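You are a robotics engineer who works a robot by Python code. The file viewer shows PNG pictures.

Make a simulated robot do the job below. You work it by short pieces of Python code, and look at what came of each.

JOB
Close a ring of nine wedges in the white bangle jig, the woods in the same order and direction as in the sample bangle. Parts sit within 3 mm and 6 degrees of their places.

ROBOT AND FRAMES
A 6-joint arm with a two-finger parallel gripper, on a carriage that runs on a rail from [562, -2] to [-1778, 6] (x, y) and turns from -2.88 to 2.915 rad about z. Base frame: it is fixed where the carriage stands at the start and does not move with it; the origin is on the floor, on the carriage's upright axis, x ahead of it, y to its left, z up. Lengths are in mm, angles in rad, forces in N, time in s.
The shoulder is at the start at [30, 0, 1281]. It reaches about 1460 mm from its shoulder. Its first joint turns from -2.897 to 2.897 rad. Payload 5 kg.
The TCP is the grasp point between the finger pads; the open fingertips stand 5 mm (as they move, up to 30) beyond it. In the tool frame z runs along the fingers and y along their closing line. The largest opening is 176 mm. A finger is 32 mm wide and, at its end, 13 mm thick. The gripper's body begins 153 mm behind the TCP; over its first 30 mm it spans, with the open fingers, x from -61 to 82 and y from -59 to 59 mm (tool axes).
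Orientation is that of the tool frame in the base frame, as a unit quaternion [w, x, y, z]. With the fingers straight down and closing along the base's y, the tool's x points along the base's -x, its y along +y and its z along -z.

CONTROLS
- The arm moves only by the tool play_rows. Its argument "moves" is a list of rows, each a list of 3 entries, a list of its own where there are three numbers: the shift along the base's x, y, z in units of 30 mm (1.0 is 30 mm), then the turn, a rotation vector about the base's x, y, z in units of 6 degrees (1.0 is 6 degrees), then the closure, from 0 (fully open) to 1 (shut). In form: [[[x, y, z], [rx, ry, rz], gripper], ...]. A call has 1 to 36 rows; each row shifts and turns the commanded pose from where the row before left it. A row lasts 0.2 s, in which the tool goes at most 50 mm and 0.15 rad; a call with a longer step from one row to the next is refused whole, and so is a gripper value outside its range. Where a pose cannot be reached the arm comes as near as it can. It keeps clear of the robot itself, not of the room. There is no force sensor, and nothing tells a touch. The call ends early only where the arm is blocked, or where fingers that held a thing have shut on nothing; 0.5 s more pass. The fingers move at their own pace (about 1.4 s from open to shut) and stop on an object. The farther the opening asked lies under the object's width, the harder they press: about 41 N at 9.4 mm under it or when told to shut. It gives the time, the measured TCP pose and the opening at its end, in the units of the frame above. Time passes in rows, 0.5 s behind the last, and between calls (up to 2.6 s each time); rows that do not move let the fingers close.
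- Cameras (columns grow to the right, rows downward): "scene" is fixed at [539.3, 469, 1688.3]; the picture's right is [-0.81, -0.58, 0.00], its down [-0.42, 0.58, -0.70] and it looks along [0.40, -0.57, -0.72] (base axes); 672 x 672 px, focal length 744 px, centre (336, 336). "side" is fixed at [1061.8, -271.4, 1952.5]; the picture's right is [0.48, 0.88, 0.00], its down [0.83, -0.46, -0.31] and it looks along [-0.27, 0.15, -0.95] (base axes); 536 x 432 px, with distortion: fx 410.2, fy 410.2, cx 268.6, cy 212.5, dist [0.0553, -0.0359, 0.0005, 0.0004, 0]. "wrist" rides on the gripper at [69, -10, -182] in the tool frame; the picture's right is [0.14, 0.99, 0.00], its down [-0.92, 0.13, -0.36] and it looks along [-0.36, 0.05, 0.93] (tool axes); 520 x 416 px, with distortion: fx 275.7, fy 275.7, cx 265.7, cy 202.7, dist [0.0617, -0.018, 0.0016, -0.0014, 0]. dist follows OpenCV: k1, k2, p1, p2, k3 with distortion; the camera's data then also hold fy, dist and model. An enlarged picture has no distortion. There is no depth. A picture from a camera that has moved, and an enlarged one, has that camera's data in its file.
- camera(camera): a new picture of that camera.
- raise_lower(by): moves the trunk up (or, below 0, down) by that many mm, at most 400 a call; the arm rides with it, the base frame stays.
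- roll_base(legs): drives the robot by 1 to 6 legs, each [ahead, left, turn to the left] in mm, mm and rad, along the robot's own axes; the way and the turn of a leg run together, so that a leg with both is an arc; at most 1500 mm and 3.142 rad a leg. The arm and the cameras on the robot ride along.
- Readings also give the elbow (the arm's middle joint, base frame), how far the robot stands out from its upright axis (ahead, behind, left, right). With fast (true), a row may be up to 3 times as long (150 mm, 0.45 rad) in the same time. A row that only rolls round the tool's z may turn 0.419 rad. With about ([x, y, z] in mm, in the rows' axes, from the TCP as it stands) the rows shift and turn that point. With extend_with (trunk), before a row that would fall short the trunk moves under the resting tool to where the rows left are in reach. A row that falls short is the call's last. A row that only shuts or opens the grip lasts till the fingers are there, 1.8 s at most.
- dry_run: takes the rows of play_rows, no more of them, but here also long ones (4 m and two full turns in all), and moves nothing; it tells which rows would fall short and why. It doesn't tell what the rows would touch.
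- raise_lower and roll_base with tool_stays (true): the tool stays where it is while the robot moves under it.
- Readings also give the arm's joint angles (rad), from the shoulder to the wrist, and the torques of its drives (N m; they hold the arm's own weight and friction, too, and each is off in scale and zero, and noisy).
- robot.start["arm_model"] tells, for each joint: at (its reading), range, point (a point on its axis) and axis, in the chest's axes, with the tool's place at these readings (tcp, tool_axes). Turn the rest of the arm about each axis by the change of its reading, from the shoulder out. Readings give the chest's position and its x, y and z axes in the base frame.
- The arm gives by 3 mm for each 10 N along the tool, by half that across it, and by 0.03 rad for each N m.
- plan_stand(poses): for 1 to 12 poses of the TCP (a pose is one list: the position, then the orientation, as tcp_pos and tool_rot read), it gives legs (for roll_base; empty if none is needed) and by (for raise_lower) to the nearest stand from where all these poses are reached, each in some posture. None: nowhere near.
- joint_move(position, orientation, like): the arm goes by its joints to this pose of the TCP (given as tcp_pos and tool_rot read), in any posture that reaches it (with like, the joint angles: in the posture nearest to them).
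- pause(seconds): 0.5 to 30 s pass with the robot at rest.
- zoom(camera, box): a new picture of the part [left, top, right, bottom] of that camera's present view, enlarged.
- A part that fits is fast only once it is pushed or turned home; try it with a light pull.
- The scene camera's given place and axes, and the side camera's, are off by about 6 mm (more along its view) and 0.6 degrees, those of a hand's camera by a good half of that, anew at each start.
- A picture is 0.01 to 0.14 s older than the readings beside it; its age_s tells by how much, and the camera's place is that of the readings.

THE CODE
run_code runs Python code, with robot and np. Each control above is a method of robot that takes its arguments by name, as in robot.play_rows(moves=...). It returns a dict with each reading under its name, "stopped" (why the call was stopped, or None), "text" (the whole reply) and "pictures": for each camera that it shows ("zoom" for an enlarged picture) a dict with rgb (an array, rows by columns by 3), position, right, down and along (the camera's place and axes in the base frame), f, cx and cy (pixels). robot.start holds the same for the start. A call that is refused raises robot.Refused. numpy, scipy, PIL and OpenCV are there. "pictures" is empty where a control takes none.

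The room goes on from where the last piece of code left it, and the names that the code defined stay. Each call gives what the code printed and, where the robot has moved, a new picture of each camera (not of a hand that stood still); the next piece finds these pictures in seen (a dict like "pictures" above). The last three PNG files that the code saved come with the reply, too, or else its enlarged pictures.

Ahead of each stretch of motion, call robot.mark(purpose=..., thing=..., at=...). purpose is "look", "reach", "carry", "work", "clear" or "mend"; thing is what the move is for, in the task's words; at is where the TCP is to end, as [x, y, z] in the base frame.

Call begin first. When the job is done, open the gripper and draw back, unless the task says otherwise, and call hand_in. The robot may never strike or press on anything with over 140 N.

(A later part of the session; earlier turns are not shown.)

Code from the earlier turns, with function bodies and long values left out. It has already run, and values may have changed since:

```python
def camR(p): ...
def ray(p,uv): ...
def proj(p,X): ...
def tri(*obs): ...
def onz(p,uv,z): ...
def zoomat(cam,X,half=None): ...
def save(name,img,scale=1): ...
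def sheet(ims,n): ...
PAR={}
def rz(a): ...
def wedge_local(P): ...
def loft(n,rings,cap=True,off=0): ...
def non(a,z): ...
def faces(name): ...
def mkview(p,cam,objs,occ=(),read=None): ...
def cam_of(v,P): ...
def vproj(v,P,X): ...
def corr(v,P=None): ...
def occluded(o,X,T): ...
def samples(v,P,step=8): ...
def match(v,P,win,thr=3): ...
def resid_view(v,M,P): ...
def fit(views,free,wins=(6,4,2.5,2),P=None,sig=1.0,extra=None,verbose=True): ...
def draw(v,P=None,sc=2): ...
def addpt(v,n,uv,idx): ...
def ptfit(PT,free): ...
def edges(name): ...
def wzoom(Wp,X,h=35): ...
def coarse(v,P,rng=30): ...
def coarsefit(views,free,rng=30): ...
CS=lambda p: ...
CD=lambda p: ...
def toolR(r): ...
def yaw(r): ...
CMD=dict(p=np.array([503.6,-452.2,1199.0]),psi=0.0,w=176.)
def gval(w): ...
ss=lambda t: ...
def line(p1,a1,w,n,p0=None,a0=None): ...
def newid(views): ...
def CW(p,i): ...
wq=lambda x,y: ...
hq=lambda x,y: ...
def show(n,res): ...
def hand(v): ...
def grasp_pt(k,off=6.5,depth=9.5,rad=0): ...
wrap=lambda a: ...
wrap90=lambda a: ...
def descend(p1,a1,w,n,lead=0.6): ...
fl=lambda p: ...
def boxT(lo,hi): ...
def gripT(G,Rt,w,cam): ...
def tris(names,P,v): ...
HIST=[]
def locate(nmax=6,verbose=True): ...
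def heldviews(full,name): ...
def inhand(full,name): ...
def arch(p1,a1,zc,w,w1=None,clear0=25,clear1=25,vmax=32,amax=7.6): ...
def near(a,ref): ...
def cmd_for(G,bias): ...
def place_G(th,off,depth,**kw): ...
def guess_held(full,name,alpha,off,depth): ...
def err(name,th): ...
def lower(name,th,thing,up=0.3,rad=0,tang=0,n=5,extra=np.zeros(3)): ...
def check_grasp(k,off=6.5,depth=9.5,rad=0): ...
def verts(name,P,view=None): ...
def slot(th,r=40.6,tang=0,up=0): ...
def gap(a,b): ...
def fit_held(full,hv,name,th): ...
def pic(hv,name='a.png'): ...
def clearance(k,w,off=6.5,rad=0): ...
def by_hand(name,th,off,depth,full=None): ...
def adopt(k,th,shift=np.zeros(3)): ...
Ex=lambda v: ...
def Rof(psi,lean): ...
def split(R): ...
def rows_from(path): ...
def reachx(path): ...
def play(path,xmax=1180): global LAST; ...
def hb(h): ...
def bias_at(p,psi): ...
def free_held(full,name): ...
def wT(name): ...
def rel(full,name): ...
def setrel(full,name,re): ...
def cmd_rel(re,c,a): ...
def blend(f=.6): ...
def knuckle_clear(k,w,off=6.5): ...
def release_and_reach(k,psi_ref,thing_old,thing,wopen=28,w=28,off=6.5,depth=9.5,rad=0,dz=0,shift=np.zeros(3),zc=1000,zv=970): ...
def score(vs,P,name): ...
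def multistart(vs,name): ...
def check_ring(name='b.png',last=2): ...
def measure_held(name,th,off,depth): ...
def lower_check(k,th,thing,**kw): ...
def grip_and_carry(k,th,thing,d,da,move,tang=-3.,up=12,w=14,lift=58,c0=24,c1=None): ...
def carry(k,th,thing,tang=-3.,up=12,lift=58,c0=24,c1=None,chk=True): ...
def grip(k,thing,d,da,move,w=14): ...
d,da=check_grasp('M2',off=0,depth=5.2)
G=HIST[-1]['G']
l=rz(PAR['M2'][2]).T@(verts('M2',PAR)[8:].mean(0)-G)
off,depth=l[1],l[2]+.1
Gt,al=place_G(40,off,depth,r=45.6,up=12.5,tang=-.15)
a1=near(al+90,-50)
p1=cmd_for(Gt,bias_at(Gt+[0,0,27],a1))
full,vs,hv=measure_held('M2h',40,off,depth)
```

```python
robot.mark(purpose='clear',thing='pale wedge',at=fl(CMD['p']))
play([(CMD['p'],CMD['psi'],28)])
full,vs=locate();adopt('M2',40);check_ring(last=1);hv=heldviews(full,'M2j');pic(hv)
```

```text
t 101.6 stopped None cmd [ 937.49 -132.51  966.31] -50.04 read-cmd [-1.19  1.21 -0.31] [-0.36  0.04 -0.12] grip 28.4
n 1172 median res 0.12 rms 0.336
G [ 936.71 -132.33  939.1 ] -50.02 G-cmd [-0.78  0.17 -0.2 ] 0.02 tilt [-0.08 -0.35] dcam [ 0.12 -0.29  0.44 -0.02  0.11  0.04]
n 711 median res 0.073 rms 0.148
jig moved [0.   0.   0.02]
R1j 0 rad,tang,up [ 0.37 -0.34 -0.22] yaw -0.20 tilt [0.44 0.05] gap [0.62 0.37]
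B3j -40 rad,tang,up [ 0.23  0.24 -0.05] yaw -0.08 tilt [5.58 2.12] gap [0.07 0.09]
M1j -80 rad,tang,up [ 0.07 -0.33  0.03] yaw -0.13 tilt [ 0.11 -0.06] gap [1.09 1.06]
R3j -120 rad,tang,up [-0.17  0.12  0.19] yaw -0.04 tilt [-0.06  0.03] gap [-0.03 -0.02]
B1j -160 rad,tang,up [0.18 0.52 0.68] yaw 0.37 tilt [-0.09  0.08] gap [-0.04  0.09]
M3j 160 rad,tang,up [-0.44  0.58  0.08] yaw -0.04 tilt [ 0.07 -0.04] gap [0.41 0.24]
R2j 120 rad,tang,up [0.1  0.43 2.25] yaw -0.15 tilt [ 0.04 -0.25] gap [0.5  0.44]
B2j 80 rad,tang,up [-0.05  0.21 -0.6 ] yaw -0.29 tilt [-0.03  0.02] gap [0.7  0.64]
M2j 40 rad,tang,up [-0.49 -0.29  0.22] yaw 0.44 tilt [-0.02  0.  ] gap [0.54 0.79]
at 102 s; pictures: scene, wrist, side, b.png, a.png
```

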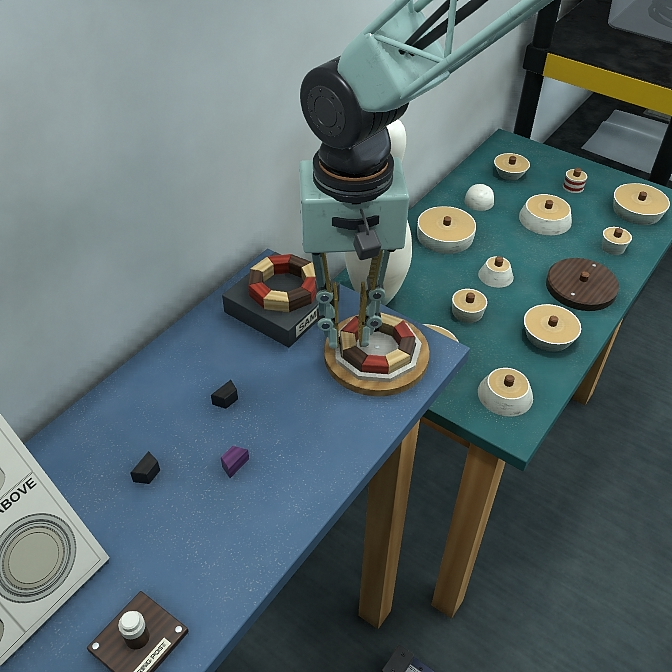

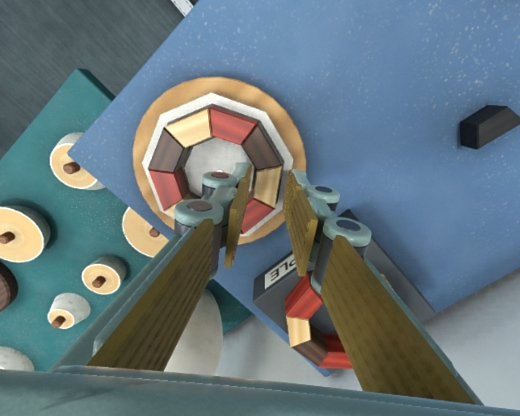

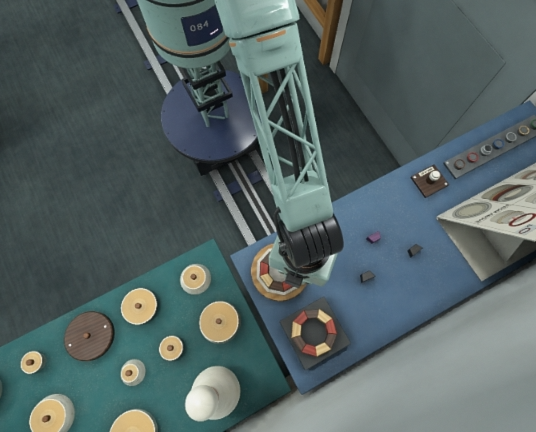

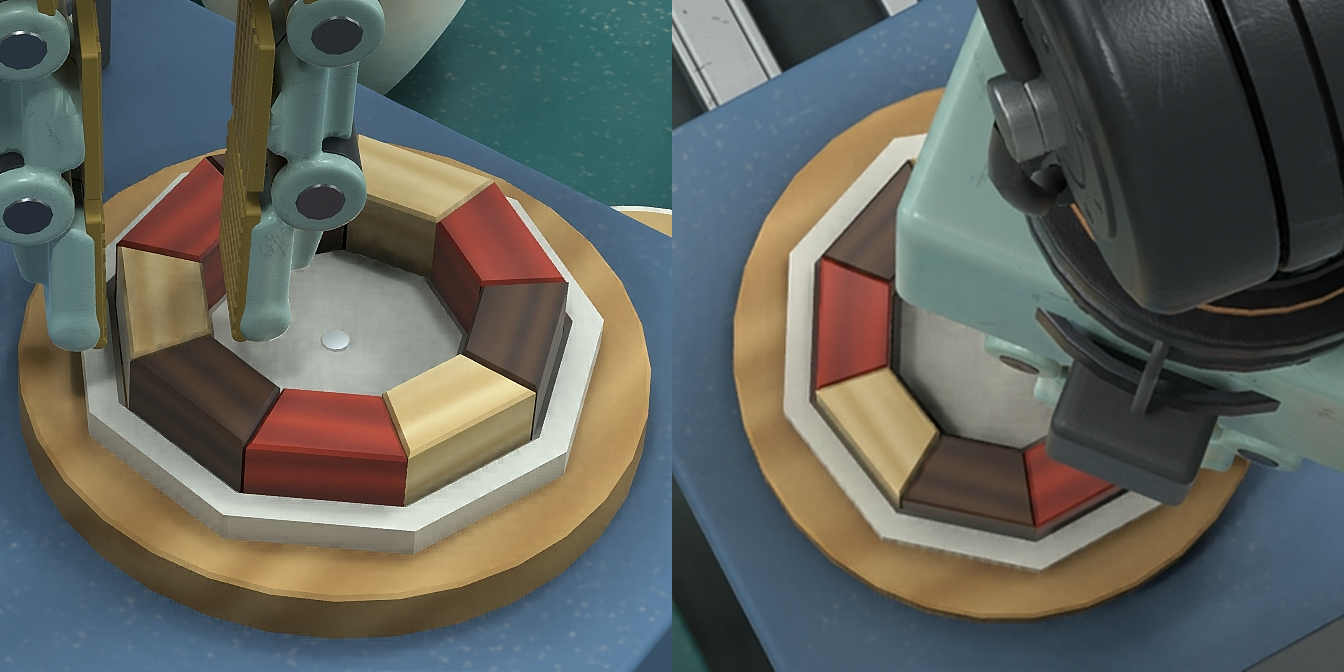

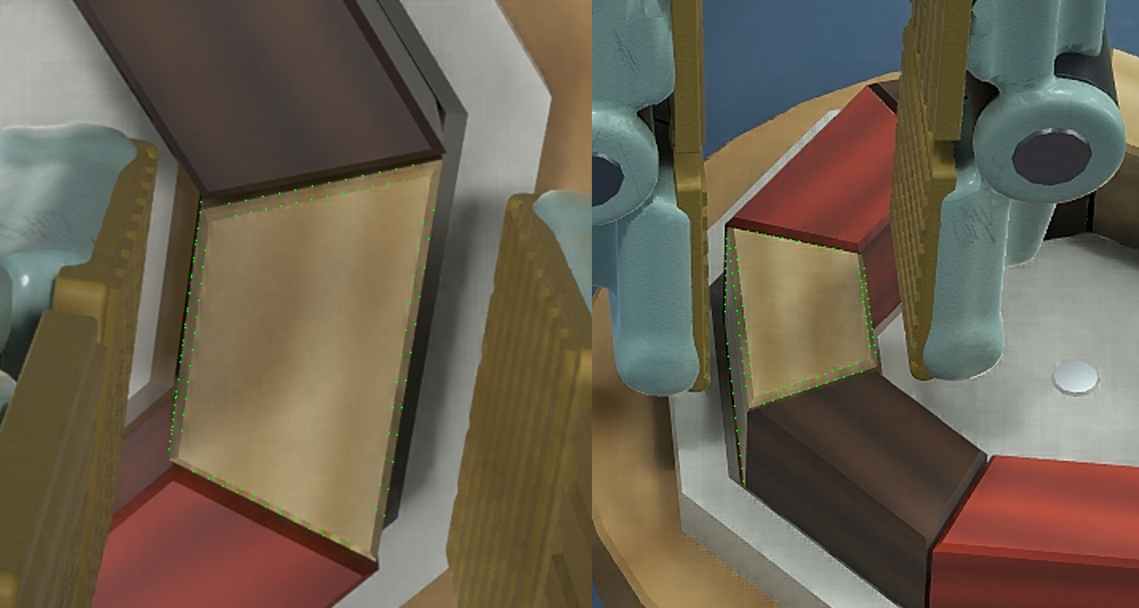

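```python
p0=CMD['p'].copy();p1=np.array([790.,-135.,1110.]);n=10;path=[]
for i in range(1,n+1):
    t=i/n;s=ss(np.clip((t-.2)/.8,0,1));path.append((np.r_[p0[:2]+(p1-p0)[:2]*s,p0[2]+(p1[2]-p0[2])*ss(t)],CMD['psi'],28 if i<=2 else 176))
robot.mark(purpose='clear',thing='ring of wedges',at=fl(p1))
play(path)
full,vs=locate();check_ring('x.jpg',last=1)
for k in['P','K1','K2']:
    v=[mkview(zoomat('scene',verts(k,PAR).mean(0)),'scene',[k]),mkview(zoomat('side',verts(k,PAR).mean(0)),'side',[k])];q=PAR[k].copy();fit(v,[k],verbose=False);print(k,'moved',PAR[k]-q)
a=robot.zoom(camera='side',box=[215,235,385,372])['pictures']['zoom'];b=robot.zoom(camera='scene',box=[215,205,440,430])['pictures']['zoom']
save('a.png',a['rgb'],1.8);save('b.png',b['rgb'],1.3)
```

```text
t 104.1 stopped None cmd [ 790. -135. 1110.] -50.04 read-cmd [-1.4  2.  -0.6] [-0.41 -0.06  0.09] grip 175.7
n 826 median res 0.09 rms 0.19
G [ 789.18 -134.1  1083.09] -49.97 G-cmd [-0.82  0.9   0.09] 0.07 tilt [ 0.18 -0.32] dcam [ 0.06  0.08  1.04  0.06  0.   -0.02]
n 1420 median res 0.075 rms 0.159
jig moved [ 0.   -0.    0.02]
R1j 0 rad,tang,up [ 0.38 -0.32  0.05] yaw -0.16 tilt [-0.01  0.01] gap [0.59 0.37]
B3j -40 rad,tang,up [0.25 0.21 0.07] yaw -0.15 tilt [-0.16  0.  ] gap [0.16 0.14]
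M1j -80 rad,tang,up [ 0.06 -0.28  0.03] yaw -0.13 tilt [ 0.18 -0.07] gap [1.01 1.  ]
R3j -120 rad,tang,up [-0.17  0.09  0.09] yaw -0.09 tilt [-0.1   0.06] gap [0.04 0.04]
B1j -160 rad,tang,up [0.18 0.51 0.07] yaw 0.36 tilt [-0.07  0.02] gap [-0.07  0.08]
M3j 160 rad,tang,up [-0.43  0.58  0.08] yaw -0.06 tilt [ 0.04 -0.05] gap [0.4  0.23]
R2j 120 rad,tang,up [0.12 0.43 0.04] yaw -0.16 tilt [-0.08 -0.23] gap [0.5  0.45]
B2j 80 rad,tang,up [-0.03  0.24  0.04] yaw -0.35 tilt [ 0.06 -0.22] gap [0.7  0.62]
M2j 40 rad,tang,up [-0.49 -0.29  0.04] yaw 0.41 tilt [0.01 0.04] gap [0.56 0.81]
P moved [ 0.01 -0.   -0.02]
K1 moved [-0.    0.   -0.02]
K2 moved [-0.   -0.   -0.01]
at 104 s; pictures: scene, wrist, side, a.png, b.png
```

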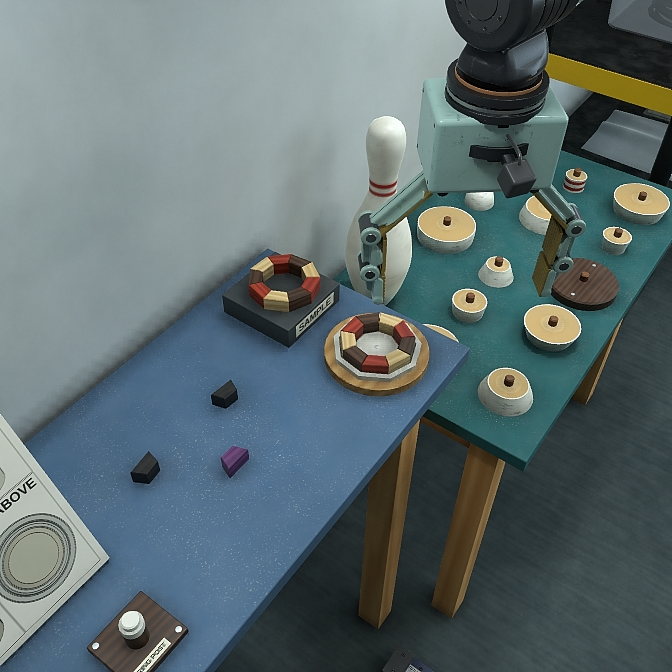

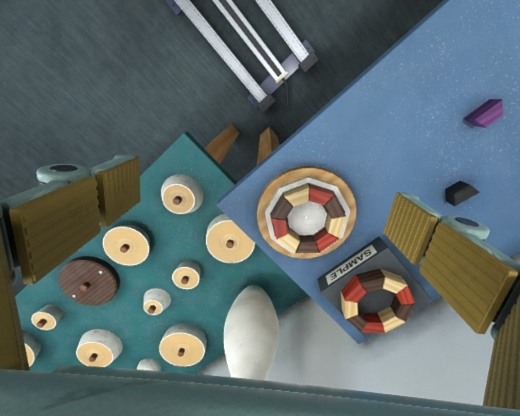

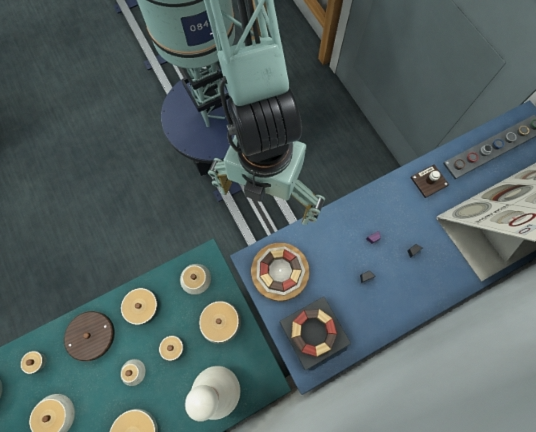

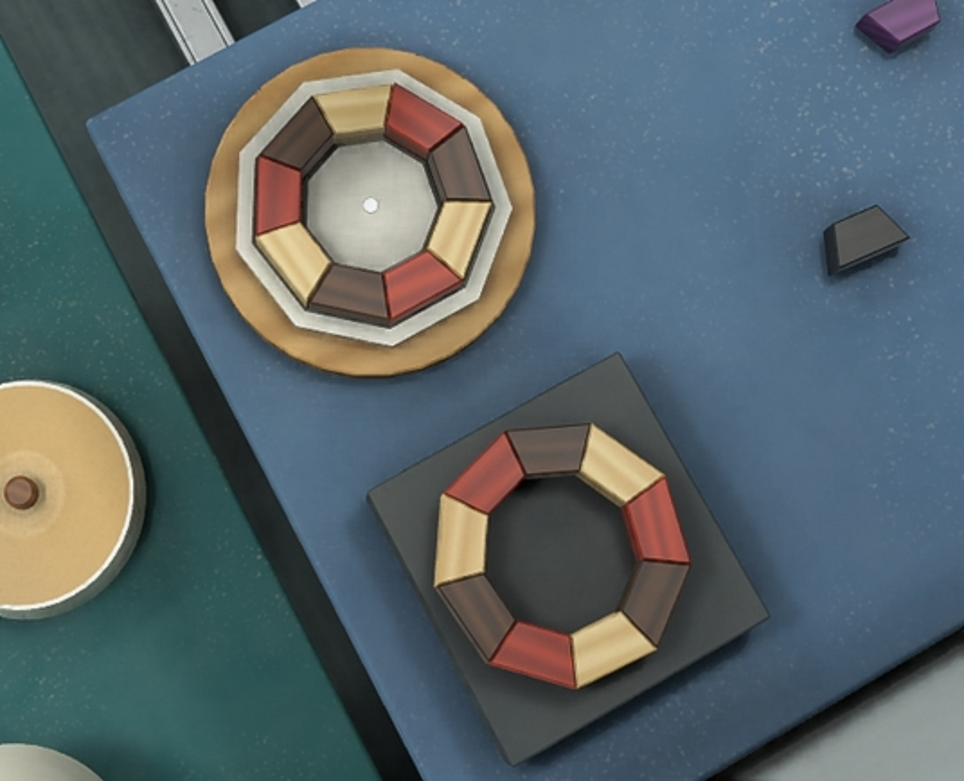

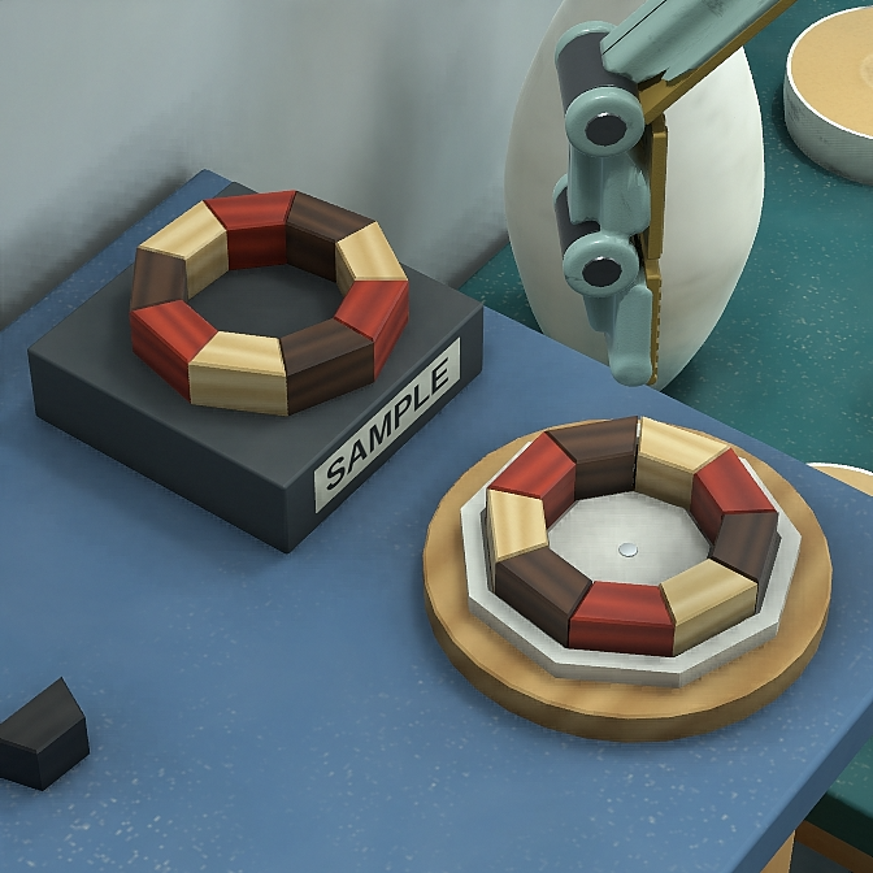

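Request:
hand_in()

```text
Handed in.
```

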